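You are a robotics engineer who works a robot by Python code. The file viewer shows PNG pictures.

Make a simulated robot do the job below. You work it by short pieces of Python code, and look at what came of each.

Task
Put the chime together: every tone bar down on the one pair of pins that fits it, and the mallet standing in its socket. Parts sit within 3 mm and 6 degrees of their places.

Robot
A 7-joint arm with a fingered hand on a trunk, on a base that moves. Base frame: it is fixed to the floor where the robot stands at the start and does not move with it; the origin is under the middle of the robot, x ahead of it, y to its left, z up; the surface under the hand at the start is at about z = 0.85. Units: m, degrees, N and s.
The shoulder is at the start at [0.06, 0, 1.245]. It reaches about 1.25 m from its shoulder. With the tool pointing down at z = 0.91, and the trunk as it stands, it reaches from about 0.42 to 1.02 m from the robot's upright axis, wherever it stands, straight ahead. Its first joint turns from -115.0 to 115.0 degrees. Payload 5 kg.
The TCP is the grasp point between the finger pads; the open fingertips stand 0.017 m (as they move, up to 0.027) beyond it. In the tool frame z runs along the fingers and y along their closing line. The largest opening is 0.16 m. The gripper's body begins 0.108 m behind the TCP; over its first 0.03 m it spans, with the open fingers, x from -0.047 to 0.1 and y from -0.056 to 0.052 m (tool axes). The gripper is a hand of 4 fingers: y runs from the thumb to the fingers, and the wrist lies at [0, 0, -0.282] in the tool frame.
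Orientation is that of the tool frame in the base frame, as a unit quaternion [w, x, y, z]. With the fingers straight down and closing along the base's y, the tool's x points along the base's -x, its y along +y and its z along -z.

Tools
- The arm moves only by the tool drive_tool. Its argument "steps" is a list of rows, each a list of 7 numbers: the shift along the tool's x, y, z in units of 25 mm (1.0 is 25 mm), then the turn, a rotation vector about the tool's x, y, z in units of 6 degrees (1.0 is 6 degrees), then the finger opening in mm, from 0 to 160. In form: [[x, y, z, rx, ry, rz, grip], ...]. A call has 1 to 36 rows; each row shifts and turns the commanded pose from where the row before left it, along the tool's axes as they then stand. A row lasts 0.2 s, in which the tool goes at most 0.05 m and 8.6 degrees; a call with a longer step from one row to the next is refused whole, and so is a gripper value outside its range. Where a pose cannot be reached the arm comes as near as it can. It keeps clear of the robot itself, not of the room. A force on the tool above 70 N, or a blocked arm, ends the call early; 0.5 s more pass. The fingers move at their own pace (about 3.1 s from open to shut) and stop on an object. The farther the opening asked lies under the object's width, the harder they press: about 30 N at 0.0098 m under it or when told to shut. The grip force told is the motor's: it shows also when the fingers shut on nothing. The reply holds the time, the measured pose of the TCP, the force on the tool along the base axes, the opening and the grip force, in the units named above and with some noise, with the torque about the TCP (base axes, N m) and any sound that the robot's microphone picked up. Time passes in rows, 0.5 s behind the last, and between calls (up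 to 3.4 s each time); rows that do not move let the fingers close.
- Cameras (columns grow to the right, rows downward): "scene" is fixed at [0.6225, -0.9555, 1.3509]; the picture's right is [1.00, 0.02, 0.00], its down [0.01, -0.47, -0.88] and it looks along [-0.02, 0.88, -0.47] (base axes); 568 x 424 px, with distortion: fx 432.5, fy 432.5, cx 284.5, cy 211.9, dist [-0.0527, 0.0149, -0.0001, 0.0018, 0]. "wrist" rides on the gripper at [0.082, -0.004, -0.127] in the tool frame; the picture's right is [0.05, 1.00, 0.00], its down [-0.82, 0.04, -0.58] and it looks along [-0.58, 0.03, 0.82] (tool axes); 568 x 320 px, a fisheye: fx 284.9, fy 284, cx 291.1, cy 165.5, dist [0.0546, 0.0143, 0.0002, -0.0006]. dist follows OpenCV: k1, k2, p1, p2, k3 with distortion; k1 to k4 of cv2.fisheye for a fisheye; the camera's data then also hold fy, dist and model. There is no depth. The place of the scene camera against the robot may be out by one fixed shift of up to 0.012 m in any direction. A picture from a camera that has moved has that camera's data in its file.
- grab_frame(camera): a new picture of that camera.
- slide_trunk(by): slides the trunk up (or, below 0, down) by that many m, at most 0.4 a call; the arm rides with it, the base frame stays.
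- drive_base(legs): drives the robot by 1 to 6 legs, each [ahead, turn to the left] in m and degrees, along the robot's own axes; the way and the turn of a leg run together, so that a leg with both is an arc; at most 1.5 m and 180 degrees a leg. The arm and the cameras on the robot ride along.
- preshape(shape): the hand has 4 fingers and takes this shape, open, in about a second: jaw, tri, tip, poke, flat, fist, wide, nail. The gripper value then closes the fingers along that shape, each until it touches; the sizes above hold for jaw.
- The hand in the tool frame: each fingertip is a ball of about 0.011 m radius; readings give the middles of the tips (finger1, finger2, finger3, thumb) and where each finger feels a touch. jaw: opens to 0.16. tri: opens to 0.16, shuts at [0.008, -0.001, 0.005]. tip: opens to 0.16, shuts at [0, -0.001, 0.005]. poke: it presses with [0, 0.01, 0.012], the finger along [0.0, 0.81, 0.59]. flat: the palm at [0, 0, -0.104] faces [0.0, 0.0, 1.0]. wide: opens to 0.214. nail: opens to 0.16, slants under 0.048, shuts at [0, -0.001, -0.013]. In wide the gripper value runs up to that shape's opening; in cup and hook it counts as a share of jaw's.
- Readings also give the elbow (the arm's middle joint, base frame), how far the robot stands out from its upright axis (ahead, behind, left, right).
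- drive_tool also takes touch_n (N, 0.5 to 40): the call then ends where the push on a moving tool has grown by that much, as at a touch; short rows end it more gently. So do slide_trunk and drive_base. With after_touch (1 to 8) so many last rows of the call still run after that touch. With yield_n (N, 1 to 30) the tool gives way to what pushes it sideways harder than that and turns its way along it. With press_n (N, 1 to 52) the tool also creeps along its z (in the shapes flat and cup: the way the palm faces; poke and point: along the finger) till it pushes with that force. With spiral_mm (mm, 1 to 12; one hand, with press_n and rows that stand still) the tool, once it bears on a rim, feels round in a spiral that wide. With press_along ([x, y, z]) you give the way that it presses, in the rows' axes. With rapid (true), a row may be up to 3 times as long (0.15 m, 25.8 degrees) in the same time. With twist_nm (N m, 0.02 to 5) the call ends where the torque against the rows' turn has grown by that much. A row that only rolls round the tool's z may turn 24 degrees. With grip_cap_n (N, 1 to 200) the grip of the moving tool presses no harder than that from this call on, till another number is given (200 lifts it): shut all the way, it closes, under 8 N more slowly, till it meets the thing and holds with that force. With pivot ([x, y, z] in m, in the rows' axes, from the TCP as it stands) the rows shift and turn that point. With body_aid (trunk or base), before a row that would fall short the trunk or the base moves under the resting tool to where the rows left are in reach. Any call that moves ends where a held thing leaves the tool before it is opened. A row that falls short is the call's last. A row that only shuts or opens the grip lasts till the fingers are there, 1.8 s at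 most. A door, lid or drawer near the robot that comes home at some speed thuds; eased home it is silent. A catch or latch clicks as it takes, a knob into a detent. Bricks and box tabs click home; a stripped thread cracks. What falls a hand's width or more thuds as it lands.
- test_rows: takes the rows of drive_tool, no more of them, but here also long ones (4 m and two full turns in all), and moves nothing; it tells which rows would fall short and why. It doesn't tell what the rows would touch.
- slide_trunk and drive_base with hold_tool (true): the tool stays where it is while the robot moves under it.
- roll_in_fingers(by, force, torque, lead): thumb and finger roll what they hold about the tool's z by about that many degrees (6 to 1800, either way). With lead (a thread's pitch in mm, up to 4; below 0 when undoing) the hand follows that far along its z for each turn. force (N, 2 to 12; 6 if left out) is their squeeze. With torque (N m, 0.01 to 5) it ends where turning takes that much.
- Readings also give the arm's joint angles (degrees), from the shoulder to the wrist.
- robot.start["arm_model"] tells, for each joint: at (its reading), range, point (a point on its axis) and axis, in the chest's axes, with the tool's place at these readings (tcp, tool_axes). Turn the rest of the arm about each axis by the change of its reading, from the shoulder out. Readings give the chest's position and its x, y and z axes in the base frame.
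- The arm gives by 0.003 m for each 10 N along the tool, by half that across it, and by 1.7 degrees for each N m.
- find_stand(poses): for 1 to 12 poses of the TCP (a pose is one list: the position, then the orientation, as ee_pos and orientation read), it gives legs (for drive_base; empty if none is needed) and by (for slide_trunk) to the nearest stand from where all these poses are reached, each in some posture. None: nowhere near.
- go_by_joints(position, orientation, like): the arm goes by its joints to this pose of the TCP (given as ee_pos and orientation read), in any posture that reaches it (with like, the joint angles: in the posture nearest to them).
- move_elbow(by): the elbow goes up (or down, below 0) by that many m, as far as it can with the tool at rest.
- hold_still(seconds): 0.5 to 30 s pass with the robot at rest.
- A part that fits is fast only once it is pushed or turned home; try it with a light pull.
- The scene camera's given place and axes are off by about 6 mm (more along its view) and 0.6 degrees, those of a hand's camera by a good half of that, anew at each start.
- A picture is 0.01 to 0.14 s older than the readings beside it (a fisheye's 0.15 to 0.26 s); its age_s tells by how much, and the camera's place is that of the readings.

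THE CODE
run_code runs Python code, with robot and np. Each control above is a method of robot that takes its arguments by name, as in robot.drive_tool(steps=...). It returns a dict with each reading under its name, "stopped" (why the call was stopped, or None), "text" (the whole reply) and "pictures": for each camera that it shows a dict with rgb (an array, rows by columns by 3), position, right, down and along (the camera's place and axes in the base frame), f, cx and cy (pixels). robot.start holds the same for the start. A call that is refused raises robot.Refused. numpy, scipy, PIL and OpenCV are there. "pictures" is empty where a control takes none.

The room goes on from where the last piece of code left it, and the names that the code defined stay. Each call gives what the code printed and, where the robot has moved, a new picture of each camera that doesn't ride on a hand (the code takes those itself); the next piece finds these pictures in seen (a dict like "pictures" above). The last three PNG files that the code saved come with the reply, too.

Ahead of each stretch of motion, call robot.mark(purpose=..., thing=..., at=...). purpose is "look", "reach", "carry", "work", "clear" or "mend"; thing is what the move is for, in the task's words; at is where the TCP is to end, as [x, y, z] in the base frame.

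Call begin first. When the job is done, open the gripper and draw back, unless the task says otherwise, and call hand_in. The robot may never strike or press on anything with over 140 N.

Request:
begin()

```text
The code runs in /workdir/runs/start0.
time_s: 0.0
ee_pos: [0.6381, 0.0073, 1.142]
orientation: [0.0, 0.0, 1.0, -0.001]
contact_force: [0.5, 0.4, -0.9]
moment: [-0.02, -0.01, 0.0]
finger_gap: 0.1602
gripper_force: 0.1
shape: jaw
fingertips: [[0.0305, 0.0901, 0.0069], [-0.0001, 0.0902, 0.0068], [-0.0295, 0.0899, 0.0073], [0.0002, -0.092, 0.0035]]
joint angles: [19.5, 21.1, 24.3, 112.7, -11.3, 48.5, -79.2]
elbow: [0.2705, -0.0558, 1.6962]
trunk travel left (down, up): [-0.6, 0.39]
robot x, y, heading: [-0.0035, -0.0006, -0.3]
stands out: [0.699, 0.31, 0.35, 0.35]
chest position: [-0.0002, -0.0001, 1.2454]
chest axes: [[1.0, 0.0, -0.0001], [0.0, 1.0, -0.0001], [0.0001, 0.0001, 1.0]]
at 0 s; pictures: scene
```

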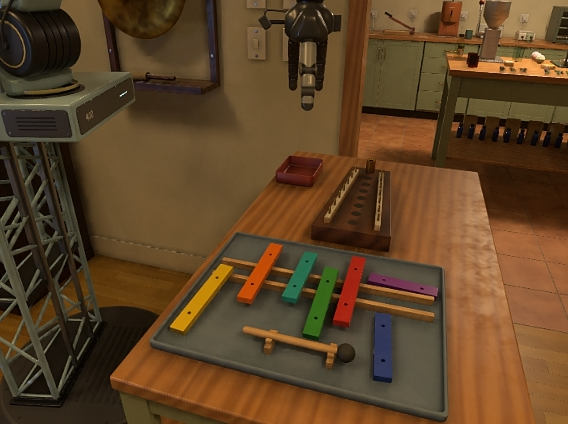

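```python
from PIL import Image
import cv2, json
print(robot.start.keys())
print(robot.start['arm_model'])
s=robot.grab_frame(camera='scene'); w=robot.grab_frame(camera='wrist')
for r in (s,w):
    for k,p in r['pictures'].items():
        print(k,{a:b for a,b in p.items() if a!='rgb'})
S=s['pictures']['scene']; W=w['pictures']['wrist']
def up(rgb,box,k,fn):
    im=Image.fromarray(rgb).crop(box); im=im.resize((im.width*k,im.height*k),Image.BICUBIC); im.save(fn)
up(S['rgb'],(140,220,460,424),4,'tray.png')
up(S['rgb'],(270,140,420,260),8,'frame.png')
up(W['rgb'],(0,0,568,320),2,'w.png')
```

```text
dict_keys(['stopped', 'text', 'time_s', 'ee_pos', 'orientation', 'contact_force', 'moment', 'finger_gap', 'gripper_force', 'shape', 'fingertips', 'joint angles', 'elbow', 'trunk travel left (down, up)', 'robot x, y, heading', 'stands out', 'chest position', 'chest axes', 'pictures', 'arm_model'])
{'at': [19.53, 21.11, 24.26, 112.65, -11.33, 48.51, -79.17], 'range': [[-112.0, 112.0], [-18.0, 155.0], [-147.0, 147.0], [2.0, 147.0], [-164.0, 164.0], [-115.0, 115.0], [-172.0, 172.0]], 'point': [[0.0599, -0.0001, -0.0999], [0.0599, -0.0001, 0.0001], [0.1107, -0.0181, 0.1398], [0.2699, -0.0557, 0.4516], [0.4076, -0.038, 0.3857], [0.6381, 0.0063, 0.1781], [0.6381, 0.0064, 0.1081]], 'axis': [[0.0001, 0.0001, -1.0], [0.3343, 0.9425, 0.0001], [0.3394, -0.1205, 0.9329], [-0.0565, 0.9874, 0.1481], [0.7358, 0.1415, -0.6623], [-0.188, 0.9822, 0.0009], [0.0001, 0.0009, -1.0]], 'slides': [False, False, False, False, False, False, False], 'tcp': [0.6381, 0.0066, -0.1036], 'tool_axes': [[-1.0, -0.0001, -0.0001], [-0.0001, 1.0, 0.0009], [0.0001, 0.0009, -1.0]]}
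scene {'position': array([ 0.6225, -0.9555,  1.3509]), 'right': array([0.9998, 0.0214, 0.    ]), 'down': array([ 0.01  , -0.4689, -0.8832]), 'along': array([-0.0189,  0.883 , -0.4691]), 'f': 432.5, 'cx': 284.5, 'cy': 211.9, 'fy': 432.5, 'dist': array([-0.0527,  0.0149, -0.0001,  0.0018,  0.    ]), 'model': 'radial', 'age_s': 0.061}
wrist {'position': array([0.5565, 0.0018, 1.2686]), 'right': array([-5.050e-02,  9.988e-01,  6.000e-04]), 'down': array([0.8152, 0.0408, 0.5778]), 'along': array([ 0.5771,  0.0298, -0.8162]), 'f': 284.9, 'cx': 291.1, 'cy': 165.5, 'fy': 284.0, 'dist': array([ 0.0546,  0.0143,  0.0002, -0.0006]), 'model': 'fisheye', 'age_s': 0.22}
at 0 s; pictures: tray.png, frame.png, w.png
```

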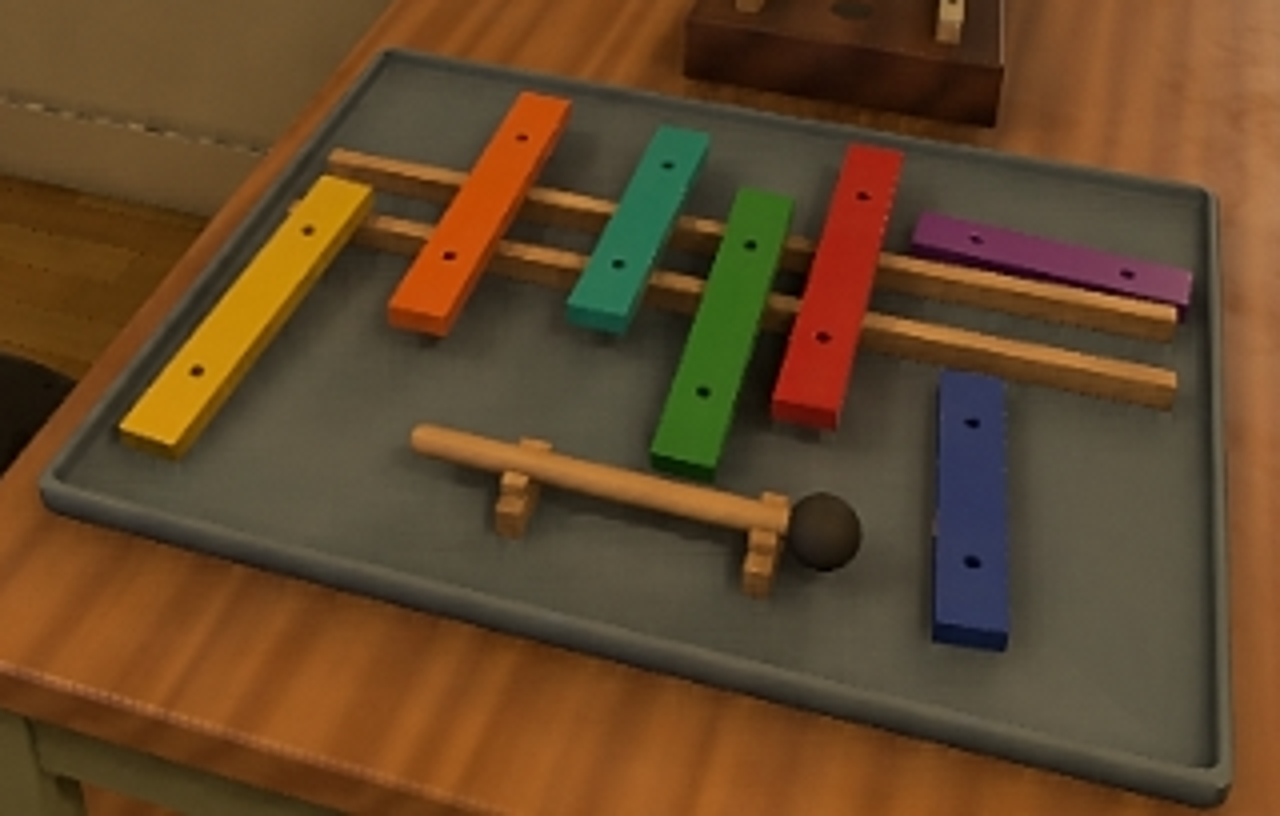

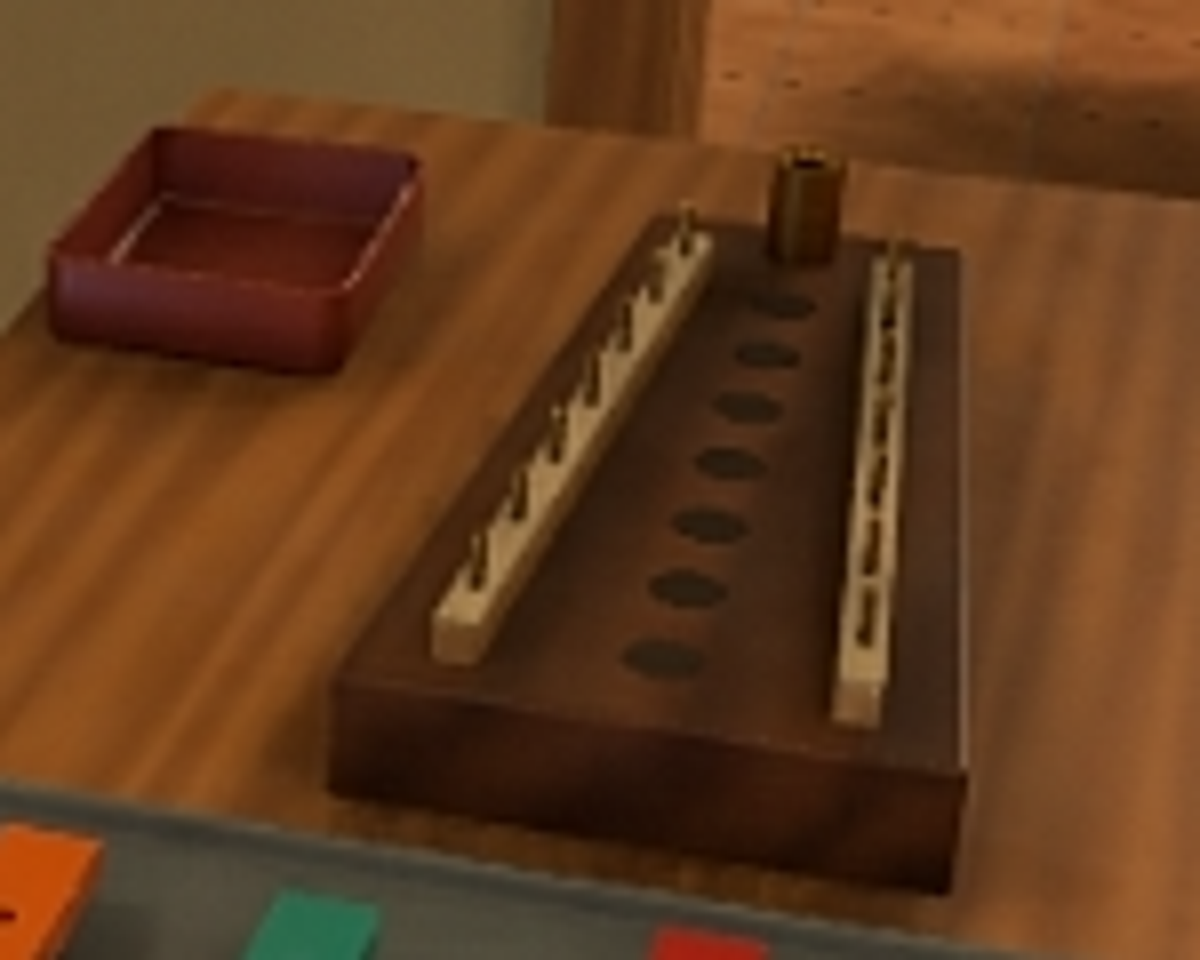

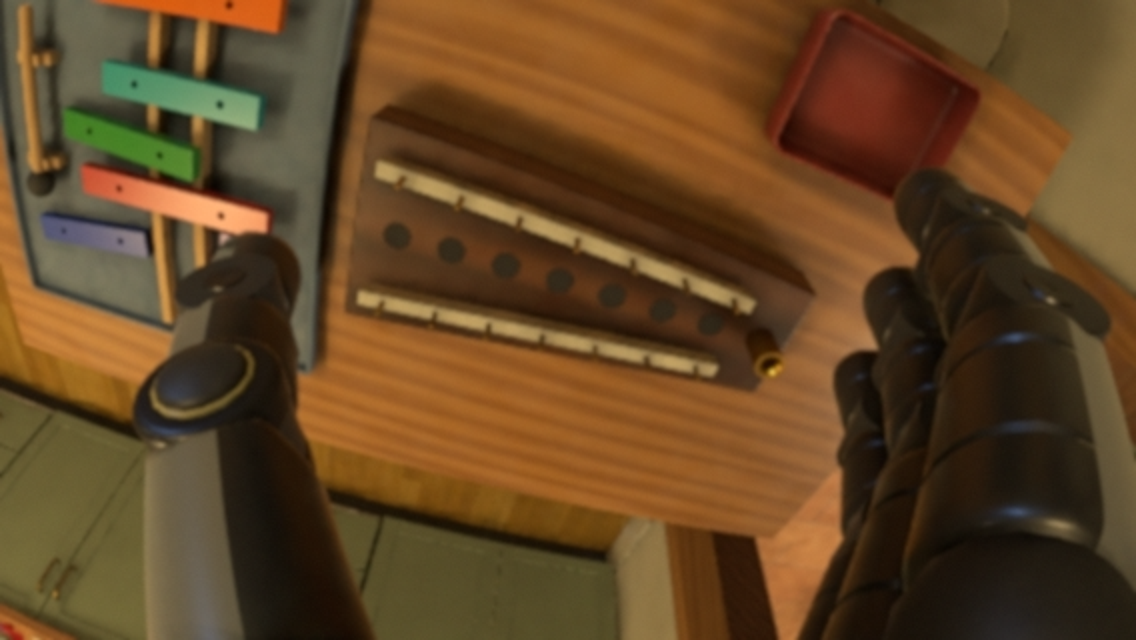

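```python
from scipy.spatial.transform import Rotation as Rot
from scipy.optimize import least_squares
import pickle, time
def avg(cam,n=8):
    ims=[];ps=[]
    for i in range(n):
        r=robot.grab_frame(camera=cam); p=r['pictures'][cam]; ims.append(p['rgb'].astype(np.float32)); ps.append(p)
    P=dict(ps[-1]); P['f32']=np.mean(ims,0); P['rgb']=np.clip(P['f32']+.5,0,255).astype(np.uint8)
    for k in ('position','right','down','along'): P[k]=np.mean([q[k] for q in ps],0)
    P['r']={k:v for k,v in r.items() if k!='pictures'}
    P['sd']=np.std(ims,0).mean()
    return P
def camR(P):
    R=np.stack([P['right'],P['down'],P['along']],1); u,_,vt=np.linalg.svd(R); return u@vt
def projc(P,Xc):
    Xc=np.atleast_2d(Xc); d=P['dist']
    if P['model']=='fisheye':
        r=np.hypot(Xc[:,0],Xc[:,1]); th=np.arctan2(r,Xc[:,2]); td=th*(1+d[0]*th**2+d[1]*th**4+d[2]*th**6+d[3]*th**8)
        x=Xc[:,0]/np.maximum(r,1e-12)*td; y=Xc[:,1]/np.maximum(r,1e-12)*td
    else:
        a=Xc[:,0]/Xc[:,2]; b=Xc[:,1]/Xc[:,2]; r2=a*a+b*b; k=1+d[0]*r2+d[1]*r2**2+d[4]*r2**3
        x=a*k+2*d[2]*a*b+d[3]*(r2+2*a*a); y=b*k+d[2]*(r2+2*b*b)+2*d[3]*a*b
    return np.stack([P['f']*x+P['cx'],P['fy']*y+P['cy']],1)
def proj(P,X):
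    return projc(P,(np.atleast_2d(X)-P['position'])@camR(P))
def rayc(P,uv):
    uv=np.atleast_2d(np.array(uv,float)); K=np.array([[P['f'],0,P['cx']],[0,P['fy'],P['cy']],[0,0,1]])
    if P['model']=='fisheye':
        x=(uv[:,0]-P['cx'])/P['f']; y=(uv[:,1]-P['cy'])/P['fy']; td=np.hypot(x,y); th=td.copy(); d=P['dist']
        for i in range(20): th=th-(th*(1+d[0]*th**2+d[1]*th**4+d[2]*th**6+d[3]*th**8)-td)/(1+3*d[0]*th**2+5*d[1]*th**4+7*d[2]*th**6+9*d[3]*th**8)
        s=np.sin(th)/np.maximum(td,1e-12); return np.stack([x*s,y*s,np.cos(th)],1)
    n=cv2.undistortPoints(uv.reshape(-1,1,2),K,np.array(P['dist'])).reshape(-1,2); v=np.c_[n,np.ones(len(n))]; return v/np.linalg.norm(v,axis=1)[:,None]
def ray(P,uv): return rayc(P,uv)@camR(P).T
def onz(P,uv,z):
    d=ray(P,uv); t=(z-P['position'][2])/d[:,2]; return P['position']+d*t[:,None]
def tri(obs):
    A=np.zeros((3,3));b=np.zeros(3)
    for P,uv in obs:
        d=ray(P,uv)[0]; M=np.eye(3)-np.outer(d,d); A+=M; b+=M@P['position']
    X=np.linalg.solve(A,b); return X,[np.round(proj(P,X)[0]-uv,2) for P,uv in obs]
def ortho(P,x0,x1,y0,y1,z,res=0.0005):
    # picture: columns along +y, rows along +x (like wrist camera at start)
    xs=np.arange(x0,x1,res); ys=np.arange(y0,y1,res); Y,X=np.meshgrid(ys,xs)
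    uv=proj(P,np.stack([X.ravel(),Y.ravel(),np.full(X.size,z)],1)).astype(np.float32).reshape(X.shape+(2,))
    return cv2.remap(P['rgb'],uv[...,0],uv[...,1],cv2.INTER_CUBIC)
def zoom(P,box,k,fn,pts=None,gain=1.0,grid=10):
    from PIL import ImageDraw
    a=np.clip(255*(P.get('f32',P['rgb'].astype(np.float32))/255*gain)**0.85,0,255).astype(np.uint8)
    im=Image.fromarray(a).crop(box); im=im.resize((im.width*k,im.height*k),Image.BICUBIC); D=ImageDraw.Draw(im)
    if grid:
        for u in range((box[0]//grid+1)*grid,box[2],grid):
            x=(u-box[0]+.5)*k; D.line([x,0,x,6],fill=(255,255,255)); D.text((x-8,7),str(u),fill=(255,255,255))
        for v in range((box[1]//grid+1)*grid,box[3],grid):
            y=(v-box[1]+.5)*k; D.line([0,y,6,y],fill=(255,255,255)); D.text((8,y-5),str(v),fill=(255,255,255))
    if pts is not None:
        for u,v in np.atleast_2d(pts):
            x=(u-box[0]+.5)*k; y=(v-box[1]+.5)*k; D.line([x-4,y,x+4,y],fill=(0,255,255)); D.line([x,y-4,x,y+4],fill=(0,255,255))
    im.save(fn)
np.set_printoptions(precision=4,suppress=True,linewidth=160)
t=time.time()
S0=avg('scene',16); W0=avg('wrist',16); print(time.time()-t,S0['sd'],W0['sd'],W0['r']['text'])
zoom(S0,(300,150,410,260),10,'a.png',gain=1.4)
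zoom(W0,(165,45,415,205),6,'b.png',gain=1.2)
zoom(W0,(0,0,190,190),6,'c.png',gain=1.0)
```

```text
12.059852361679077 0.7257632 3.0832965 taken
at 0 s; pictures: a.png, b.png, c.png
```

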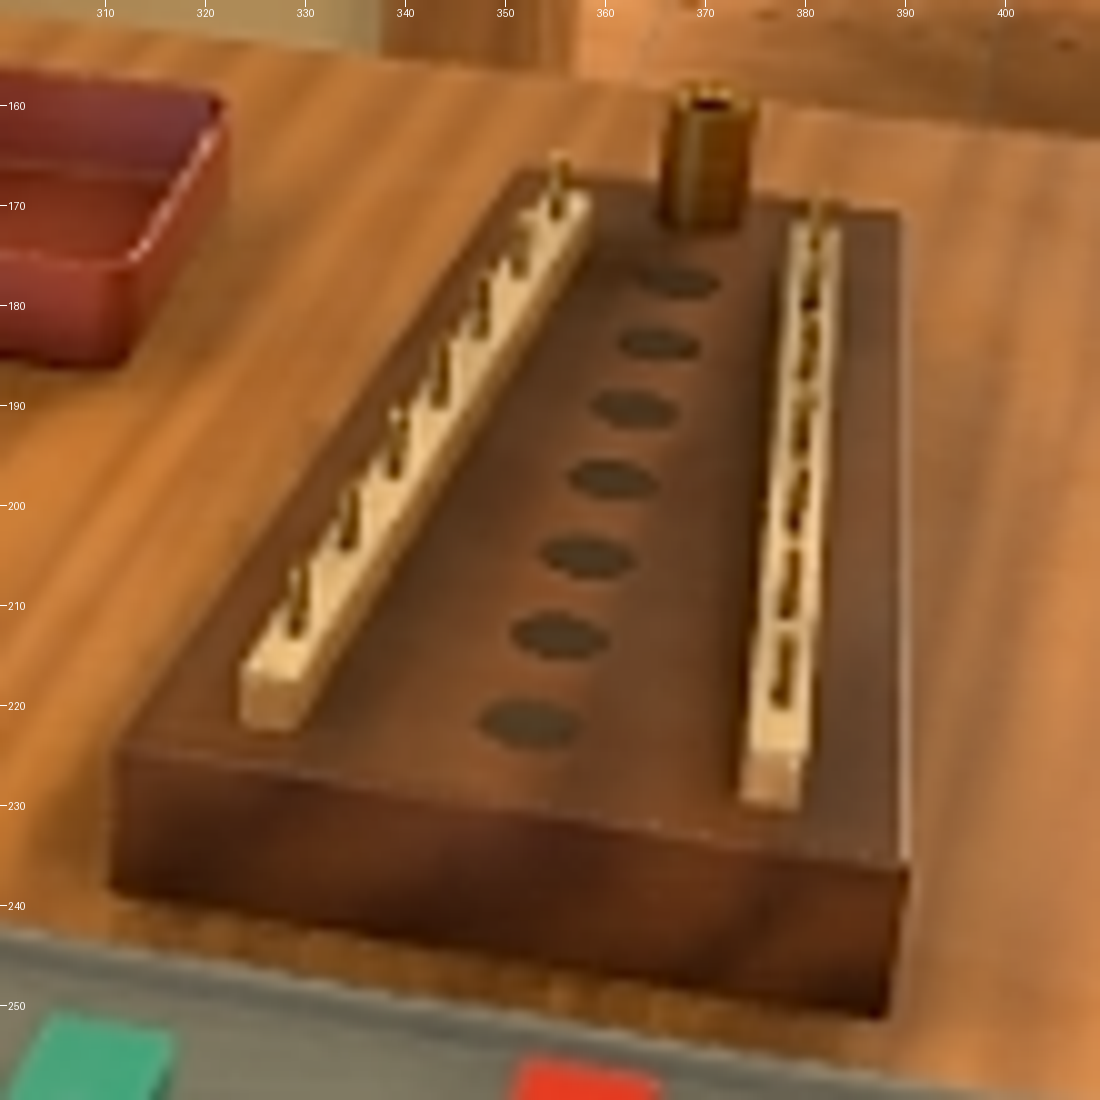

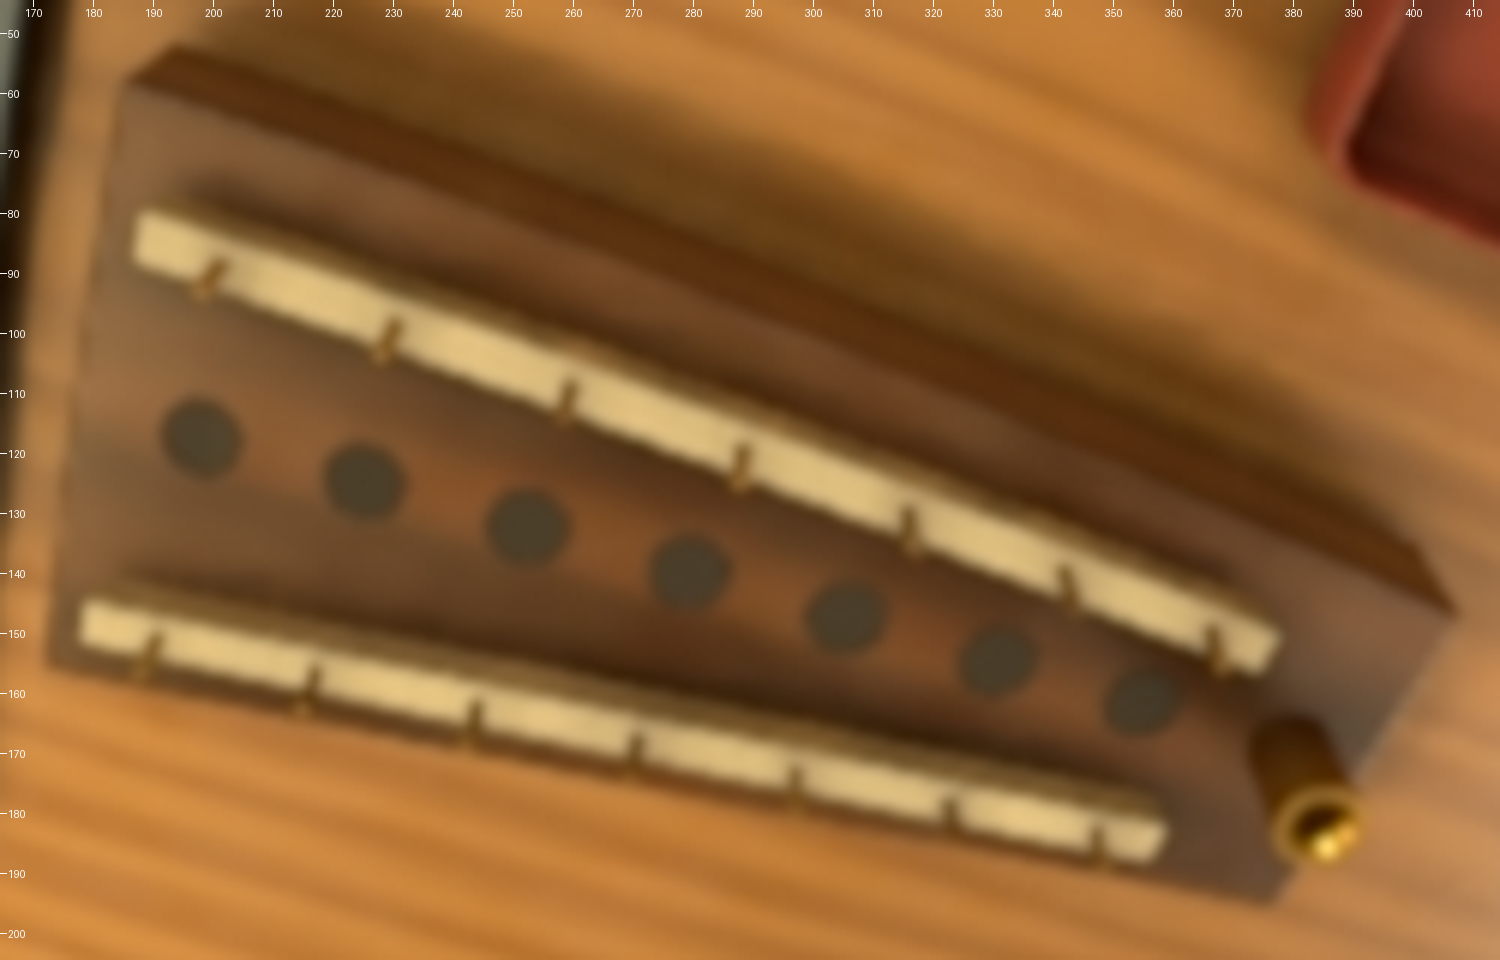

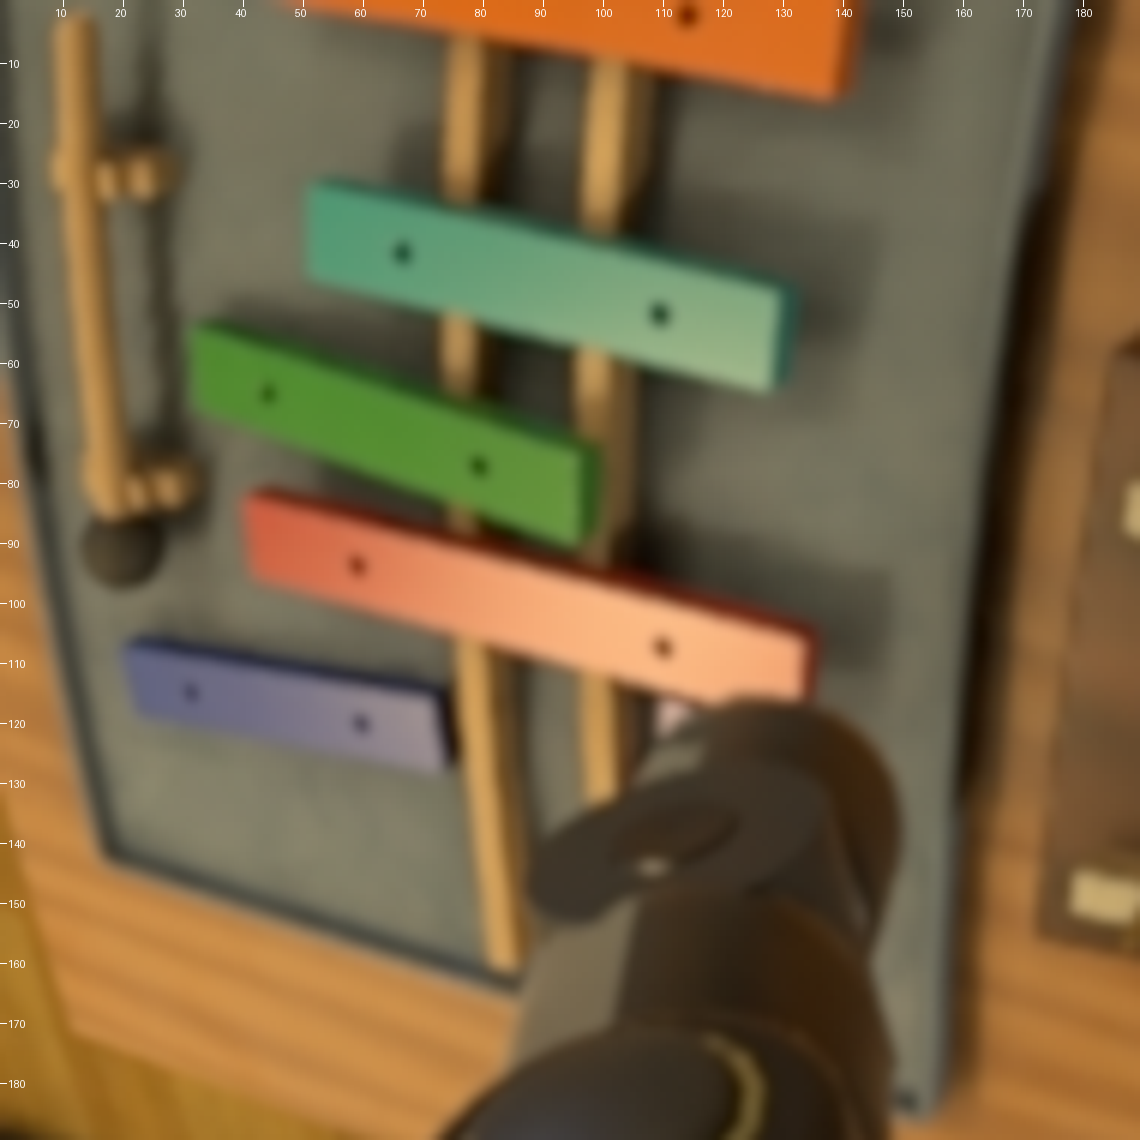

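```python
zoom(S0,(160,230,310,360),9,'a.png',gain=1.3)
zoom(S0,(290,245,450,395),8,'b.png',gain=1.3)
def blob(P,uv,r=3.0,it=6,sign=-1):
    g=P['f32'].sum(2); uv=np.array(uv,float)
    # fit plane + gaussian
    u0,v0=np.round(uv).astype(int); R=int(np.ceil(r+1))
    V,U=np.mgrid[v0-R:v0+R+1,u0-R:u0+R+1]; m=(U-uv[0])**2+(V-uv[1])**2<=(r+1)**2
    m&=(U>=0)&(V>=0)&(U<g.shape[1])&(V<g.shape[0])
    U=U[m];V=V[m];G=g[V,U]
    def f(p): return p[0]+p[1]*(U-u0)+p[2]*(V-v0)+p[3]*np.exp(-((U-p[4])**2/p[6]**2+(V-p[5])**2/p[7]**2)/2)-G
    s=least_squares(f,[np.median(G),0,0,sign*(G.max()-G.min()),uv[0],uv[1],r/2.5,r/2.5])
    return s.x[4:6]
hS={'yellow':[(188.8,312.3),(216.5,277.2)],'orange':[(251.8,283.5),(270,254)],'teal':[(294,285.5),(306.5,261)],'green':[(315.3,317.5),(327,280.8)],'red':[(345.3,303.8),(355.3,268.6)],'blue':[(382.6,360),(382.6,325.3)],'purple':[(383.6,279.2),(421.5,288)]}
hS={k:[blob(S0,u,2.2) for u in v] for k,v in hS.items()}
hW={'teal':[(66.7,41.6),(109.3,51.8)],'green':[(44.2,65),(79.3,77.2)],'red':[(59,93.6),(110,107.3)],'blue':[(31.4,114.8),(59.8,119.9)]}
hW={k:[blob(W0,u,3.5) for u in v] for k,v in hW.items()}
for k in hW:
    X=[tri([(S0,hS[k][i]),(W0,hW[k][i])]) for i in (0,1)]; print(k,X,np.linalg.norm(X[0][0]-X[1][0]))
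dS=[(352.5,221.8),(355.4,213.1),(358.2,205.1),(360.7,197.4),(363,190.4),(365.3,183.8),(367.4,177.6)]
dW=[(198,117.5),(225.1,124.6),(252.3,132.2),(279.3,139.8),(305.4,147.3),(330.7,154.5),(354.7,161.4)]
for a,b in zip(dS,dW): print(tri([(S0,a),(W0,b)]))
print('pins')
pS1=[(329,212.5),(334.3,203.7),(339,196.5),(343.5,189.5),(347.6,182.5),(351.5,176.5),(355.2,170.7)]
pW1=[(200.7,89),(230.3,98.9),(259.7,109.3),(288.5,119.9),(316,130.3),(342,140.4),(366.6,150)]
pS2=[(377.6,219.5),(378.3,210.8),(379,202),(379.6,194.8),(380.1,187),(380.6,180),(381,174)]
pW2=[(190.6,151.5),(217,156.8),(243.7,162.5),(270.6,168),(297,173.5),(322.8,179),(347.3,184)]
for a,b in zip(pS1+pS2,pW1+pW2): print(tri([(S0,a),(W0,b)]))
print('socket',tri([(S0,(370.5,159.7)),(W0,(384.2,182.3))]))
print('ball',tri([(S0,(345.7,352.4)),(W0,(20,90.5))]))
print('mallet end',tri([(S0,(244,328.6)),(W0,(12,3))]))
print('corner',tri([(S0,(311,223.5)),(W0,(185.5,58))]),tri([(S0,(310.5,238.3)),(W0,(194,52))]))
```

```text
teal [(array([ 0.6207, -0.343 ,  0.8778]), [array([-3.17,  0.32]), array([0.73, 3.49])]), (array([ 0.6444, -0.2656,  0.8771]), [array([-2.91,  0.47]), array([0.58, 3.69])])] 0.08094795424381232
green [(array([ 0.656 , -0.415 ,  0.8683]), [array([-3.15,  0.5 ]), array([0.62, 2.94])]), (array([ 0.68  , -0.3325,  0.8803]), [array([-2.97,  0.67]), array([0.53, 3.29])])] 0.08672601052777097
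red [(array([ 0.707 , -0.3911,  0.8771]), [array([-2.81,  0.74]), array([0.44, 2.74])]), (array([ 0.7362, -0.2891,  0.8764]), [array([-2.36,  0.81]), array([0.32, 2.77])])] 0.10604551445727155
blue [(array([ 0.752, -0.5  ,  0.863]), [array([-2.97,  0.91]), array([0.35, 2.25])]), (array([ 0.7652, -0.4262,  0.8627]), [array([-2.6 ,  0.91]), array([0.3 , 2.29])])] 0.0748905067752046
(array([ 0.749 , -0.1299,  0.8874]), [array([-1.99,  0.85]), array([0.22, 3.05])])
(array([ 0.7605, -0.0883,  0.8867]), [array([-1.89,  0.88]), array([0.19, 3.05])])
(array([ 0.7725, -0.0467,  0.8859]), [array([-1.73,  0.87]), array([0.16, 2.9 ])])
(array([ 0.7843, -0.0046,  0.8856]), [array([-1.59,  0.86]), array([0.14, 2.77])])
(array([0.796 , 0.0372, 0.885 ]), [array([-1.42,  0.82]), array([0.13, 2.55])])
(array([0.8081, 0.0796, 0.8842]), [array([-1.34,  0.83]), array([0.13, 2.49])])
(array([0.82  , 0.1222, 0.8833]), [array([-1.26,  0.83]), array([0.13, 2.39])])
pins
(array([ 0.6975, -0.1159,  0.9026]), [array([-2.19,  0.72]), array([0.28, 3.61])])
(array([ 0.7121, -0.0744,  0.9031]), [array([-2.26,  0.84]), array([0.24, 3.9 ])])
(array([ 0.727 , -0.0334,  0.9015]), [array([-1.99,  0.83]), array([0.18, 3.56])])
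(array([0.7421, 0.0079, 0.9006]), [array([-1.79,  0.84]), array([0.15, 3.31])])
(array([0.7567, 0.0491, 0.9009]), [array([-1.66,  0.86]), array([0.14, 3.18])])
(array([0.7719, 0.0905, 0.8998]), [array([-1.45,  0.82]), array([0.13, 2.83])])
(array([0.7871, 0.1327, 0.8988]), [array([-1.31,  0.81]), array([0.13, 2.6 ])])
(array([ 0.8008, -0.1449,  0.9021]), [array([-1.52,  0.84]), array([0.15, 2.31])])
(array([ 0.8098, -0.1026,  0.9009]), [array([-1.4 ,  0.82]), array([0.14, 2.23])])
(array([ 0.8186, -0.0599,  0.9013]), [array([-1.36,  0.85]), array([0.13, 2.29])])
(array([ 0.828 , -0.017 ,  0.8994]), [array([-1.13,  0.74]), array([0.12, 1.97])])
(array([0.8365, 0.026 , 0.9001]), [array([-1.11,  0.77]), array([0.12, 2.02])])
(array([0.8456, 0.0694, 0.9002]), [array([-0.99,  0.73]), array([0.12, 1.87])])
(array([0.8548, 0.1127, 0.8989]), [array([-0.79,  0.61]), array([0.11, 1.53])])
socket (array([0.8338, 0.1686, 0.9178]), [array([-0.75,  0.59]), array([0.12, 1.56])])
ball (array([ 0.6967, -0.4949,  0.8729]), [array([-3.69,  0.8 ]), array([0.58, 2.88])])
mallet end (array([ 0.5423, -0.4481,  0.8744]), [array([-3.8 , -0.24]), array([1.14, 3.42])])
corner (array([ 0.6571, -0.1386,  0.8878]), [array([-2.48,  0.54]), array([0.36, 3.92])]) (array([ 0.6573, -0.1381,  0.85  ]), [array([-2.36,  0.47]), array([0.31, 3.5 ])])
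at 0 s; pictures: a.png, b.png
```

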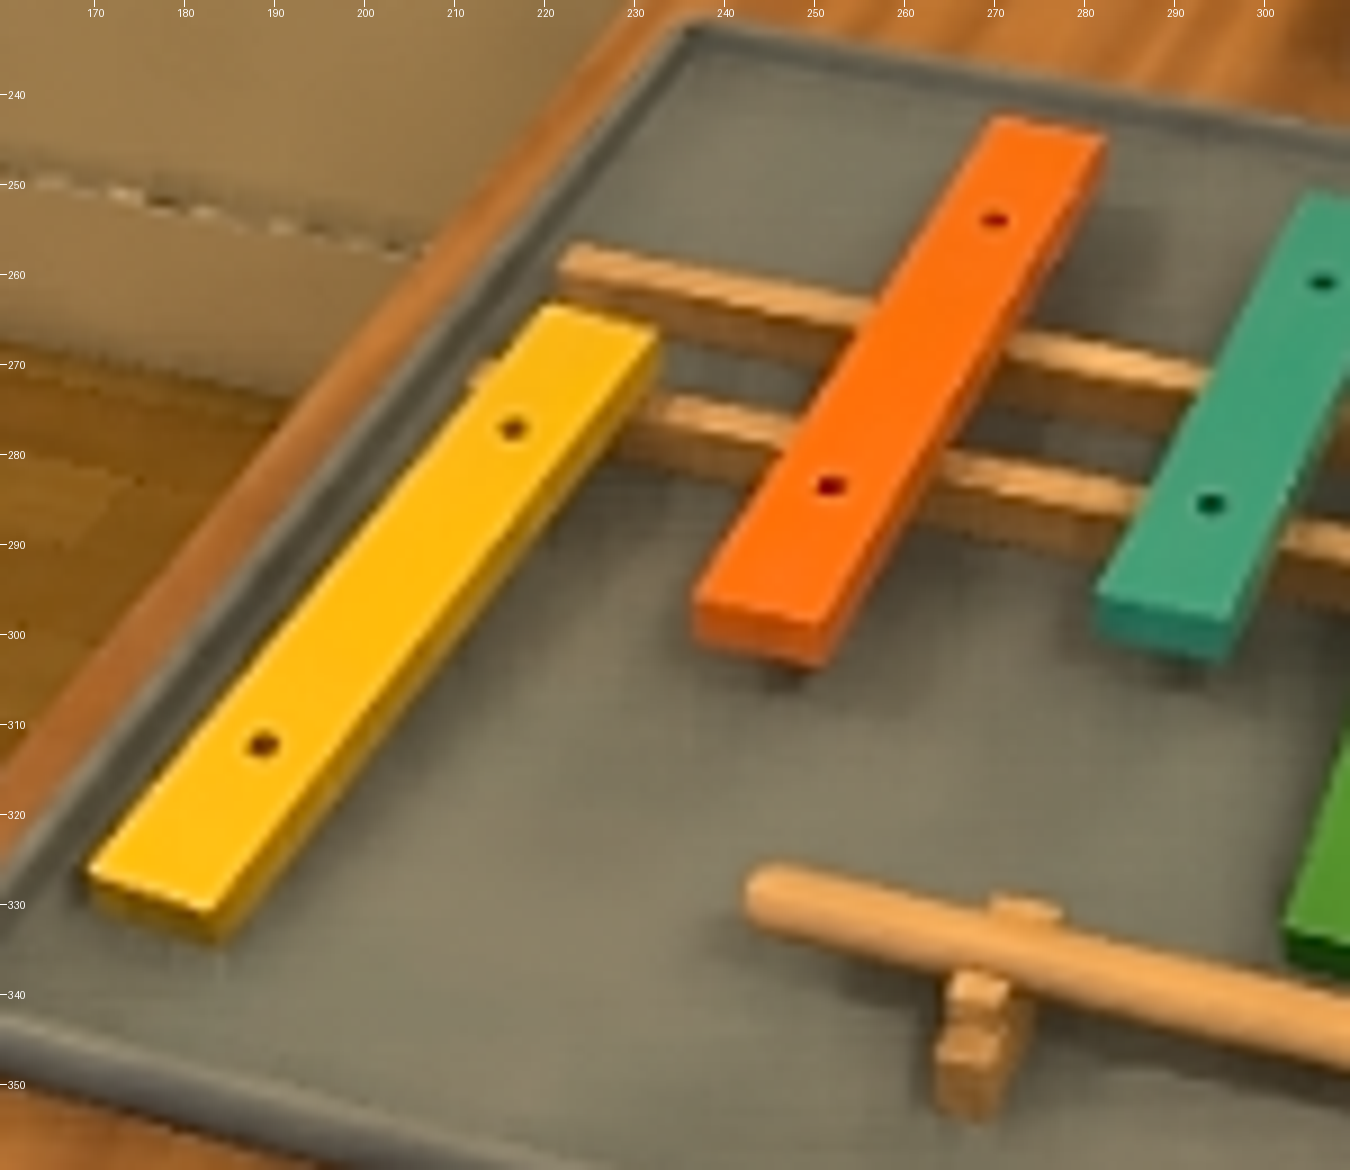

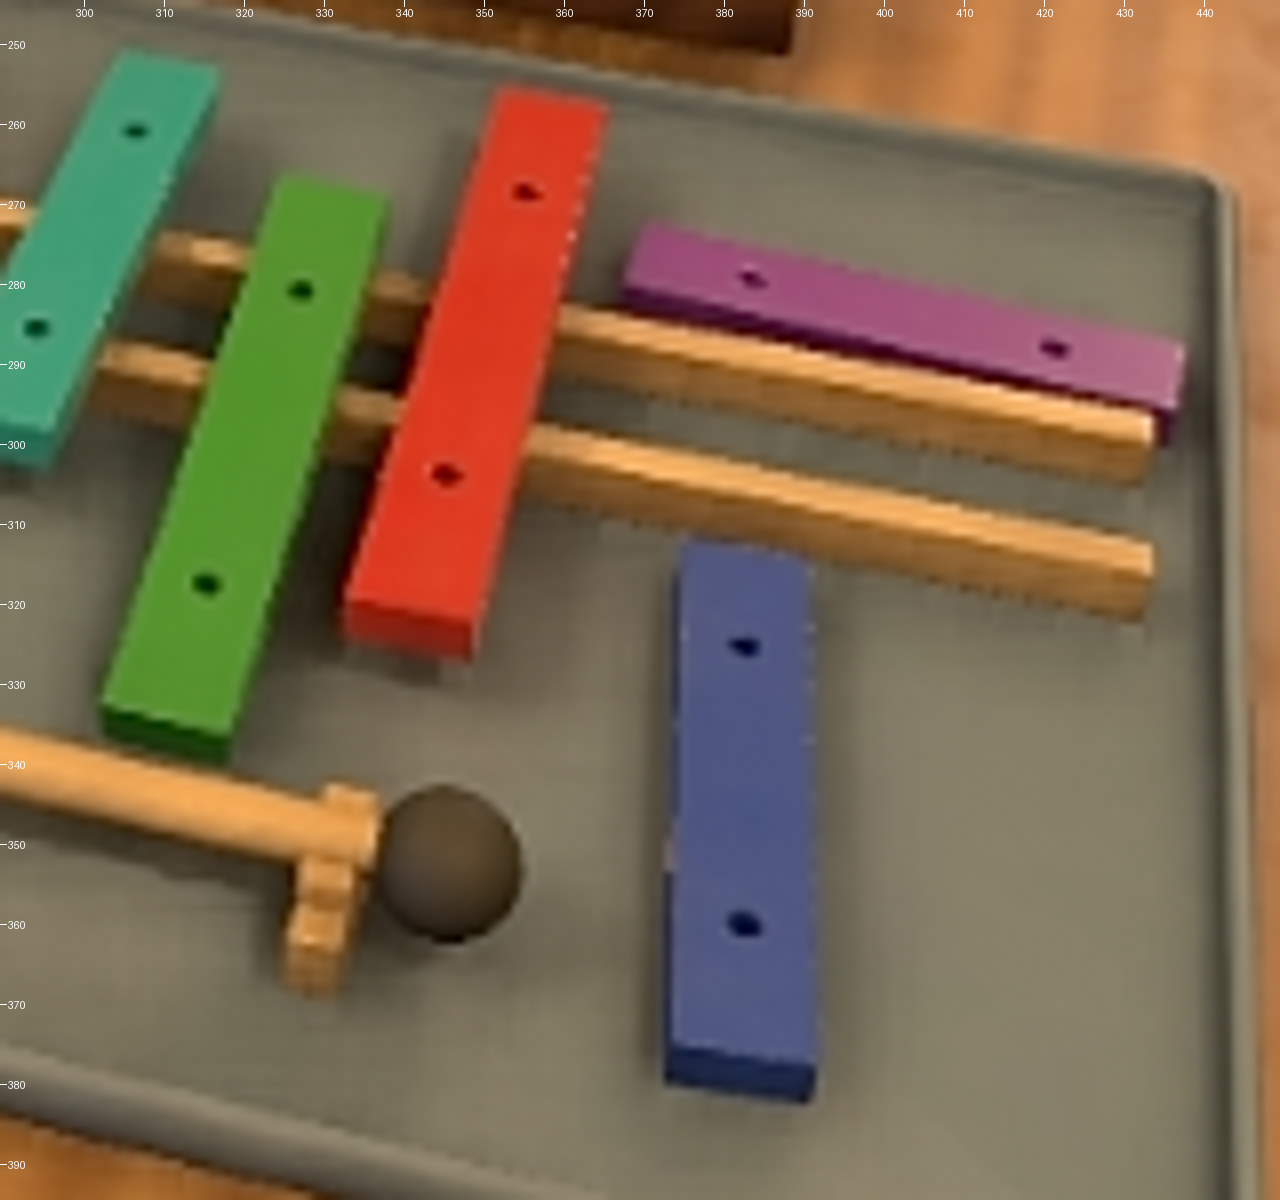

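```python
def disc(P,uv,ru,rv,ch=None):
    # centre of a dark ellipse on smooth ground
    g=P['f32'][...,0] if ch is None else P['f32']@np.array(ch)
    u0,v0=uv; V,U=np.mgrid[int(v0-rv-4):int(v0+rv+5),int(u0-ru-4):int(u0+ru+5)]
    m=(((U-u0)/(ru+2.2))**2+((V-v0)/(rv+2.2))**2<=1)&(U>=0)&(V>=0)&(U<g.shape[1])&(V<g.shape[0]); U=U[m];V=V[m];G=g[V,U]
    from scipy.special import erf
    def f(p):
        du=U-p[0];dv=V-p[1]; q=np.sqrt((du/p[2])**2+(dv/p[3])**2+2*p[4]*du*dv/p[2]/p[3]+1e-9)
        rr=np.hypot(du,dv)+1e-9; d=(q-1)*rr/q; a=.5*(1+erf(d/p[5]/1.414))
        return a*(p[6]+p[7]*du+p[8]*dv)+(1-a)*p[9]-G
    s=least_squares(f,[u0,v0,ru,rv,0,1.0,np.percentile(G,85),0,0,G.min()],bounds=([u0-4,v0-4,.3,.3,-.9,.2,0,-20,-20,-50],[u0+4,v0+4,40,40,.9,4,800,20,20,800]))
    return s.x[:2],s.x[2:6],np.sqrt(np.mean(s.fun**2))
dS=[disc(S0,u,4.8,2.1)[0] for u in dS]; dW=[disc(W0,u,6.8,6.8)[0] for u in dW]
print(np.array(dS),np.array(dW))
def adj(P,d):
    Q=dict(P); R=camR(P); Q['position']=P['position']+R@d[:3]; R2=R@Rot.from_rotvec(d[3:6]).as_matrix(); Q['right'],Q['down'],Q['along']=R2.T; return Q
def res(x,out=False):
    S=adj(S0,x[:6]); W=adj(W0,x[6:12]); r=[x[:3]/.008,x[3:6]/.008,x[6:9]/.0025,x[9:12]/.004]
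    fx,fy,fz,fa,pit=x[12:17]; a=np.array([-np.sin(fa),np.cos(fa),0]); D=np.array([fx,fy,fz])+np.arange(7)[:,None]*pit*a
    r+=[(proj(S,D)-dS).ravel()/.15,(proj(W,D)-dW).ravel()/.15]
    H=x[17:41].reshape(4,2,3)
    for i,k in enumerate(hW):
        r+=[(proj(S,H[i])-hS[k]).ravel()/.25,(proj(W,H[i])-hW[k]).ravel()/.25]
    r+=[np.array([H[0,0,2]-H[0,1,2],H[2,0,2]-H[2,1,2],H[0,0,2]-H[2,0,2],H[3,0,2]-H[3,1,2]])/.0002]
    if out: return S,W,D,H
    return np.concatenate(r)
x0=np.r_[np.zeros(12),.749,-.13,.886,-.275,.0437,np.array([[tri([(S0,hS[k][i]),(W0,hW[k][i])])[0] for i in (0,1)] for k in hW]).ravel()]
s=least_squares(res,x0,x_scale=.001); print(s.x[:17],s.cost); print(s.fun.round(1))
S1,W1,D,H=res(s.x,True); print(H,np.linalg.norm(H[:,0]-H[:,1],axis=1))
def zb(p): return np.array(p)/8+np.array([289.5,244.5])
def za(p): return np.array(p)/9+np.array([159.5,229.5])
zr=H[2,0,2]; zf=H[3,0,2]
for nm,c,z in [('red',zb([(499,87),(608,103),(478,621),(345,598)]),zr),('blue',zb([(682,538),(808,550),(816,1064),(672,1046)]),zf),('purple',zb([(647,221),(1184,344),(1176,412),(624,281)]),zf),('orange',za([(992,114),(1106,134),(826,620),(695,598)]),zr)]:
    X=onz(S1,c,z); print(nm,X,np.linalg.norm(X-np.roll(X,1,0),axis=1)); h=onz(S1,hS[nm],z); print(h,np.linalg.norm(h[0]-h[1]))
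o=ortho(S1,.42,.95,-.60,-.15,zr-.01,.0005); Image.fromarray(o).save('a.png')
```

```text
[[352.8595 222.0782]
 [355.5318 213.2392]
 [358.257  205.2019]
 [360.9038 197.5968]
 [362.8893 190.4824]
 [365.28   183.9937]
 [363.4    176.8836]] [[198.0234 117.6974]
 [225.181  124.9587]
 [252.259  132.9529]
 [279.0567 141.2295]
 [305.3942 148.0645]
 [330.5356 155.4834]
 [357.9354 157.4   ]]
[-0.0097 -0.0064 -0.0031 -0.0017 -0.0033 -0.0053 -0.0001  0.0004  0.0011  0.003  -0.0084 -0.0071  0.7422 -0.1316  0.8958 -0.2418  0.0423] 718.4860974088059
[ -1.2  -0.8  -0.4  -0.2  -0.4  -0.7  -0.    0.1   0.4   0.8  -2.1  -1.8   3.6   0.7   1.9   0.7  -1.3  -0.5  -5.   -0.8  -5.2  -1.   -9.   -2.3  14.9   3.4
  -2.2   7.6  -2.3   4.7  -0.2  -1.9   2.8  -9.8   4.8  -8.3   8.4 -11.7 -11.6  20.    0.    0.6  -0.3  -0.2   0.4  -0.1  -0.1   0.3   0.2  -0.   -0.5   0.1
  -0.1  -0.2   0.1   0.4   0.3  -0.1   0.   -0.4  -0.1  -0.3  -0.3   0.    0.1   0.1   0.1  -0.2   0.2  -0.3  -0.2  -0.1   0.1   0.2   0.2   0.1]
[[[ 0.6148 -0.3437  0.8844]
  [ 0.6379 -0.2661  0.8844]]

 [[ 0.6501 -0.4152  0.8755]
  [ 0.6735 -0.3321  0.8875]]

 [[ 0.7006 -0.3902  0.8844]
  [ 0.7288 -0.2883  0.8844]]

 [[ 0.7459 -0.4988  0.8704]
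  [ 0.7585 -0.4249  0.8704]]] [0.081  0.0871 0.1058 0.0749]
red [[ 0.7274 -0.2444  0.8844]
 [ 0.7532 -0.2507  0.8844]
 [ 0.7025 -0.4342  0.8844]
 [ 0.6767 -0.4282  0.8844]] [0.1907 0.0266 0.1904 0.0265]
[[ 0.7005 -0.3903  0.8844]
 [ 0.7288 -0.2887  0.8844]] 0.10550249405112705
blue [[ 0.7507 -0.3925  0.8704]
 [ 0.7765 -0.3956  0.8704]
 [ 0.753  -0.5303  0.8704]
 [ 0.7282 -0.5269  0.8704]] [0.1362 0.026  0.1367 0.025 ]
[[ 0.7459 -0.4987  0.8704]
 [ 0.7584 -0.4251  0.8704]] 0.07471651297005255
purple [[ 0.7598 -0.2798  0.8704]
 [ 0.8752 -0.3241  0.8704]
 [ 0.8666 -0.3484  0.8704]
 [ 0.751  -0.3036  0.8704]] [0.0254 0.1236 0.0258 0.124 ]
[[ 0.7807 -0.3024  0.8704]
 [ 0.8453 -0.3268  0.8704]] 0.06909204176058281
orange [[ 0.5636 -0.2008  0.8844]
 [ 0.5899 -0.2085  0.8844]
 [ 0.5425 -0.3808  0.8844]
 [ 0.517  -0.3753  0.8844]] [0.1806 0.0274 0.1788 0.0261]
[[ 0.5397 -0.3399  0.8844]
 [ 0.5668 -0.2446  0.8844]] 0.09908435529652745
at 0 s; pictures: a.png
```

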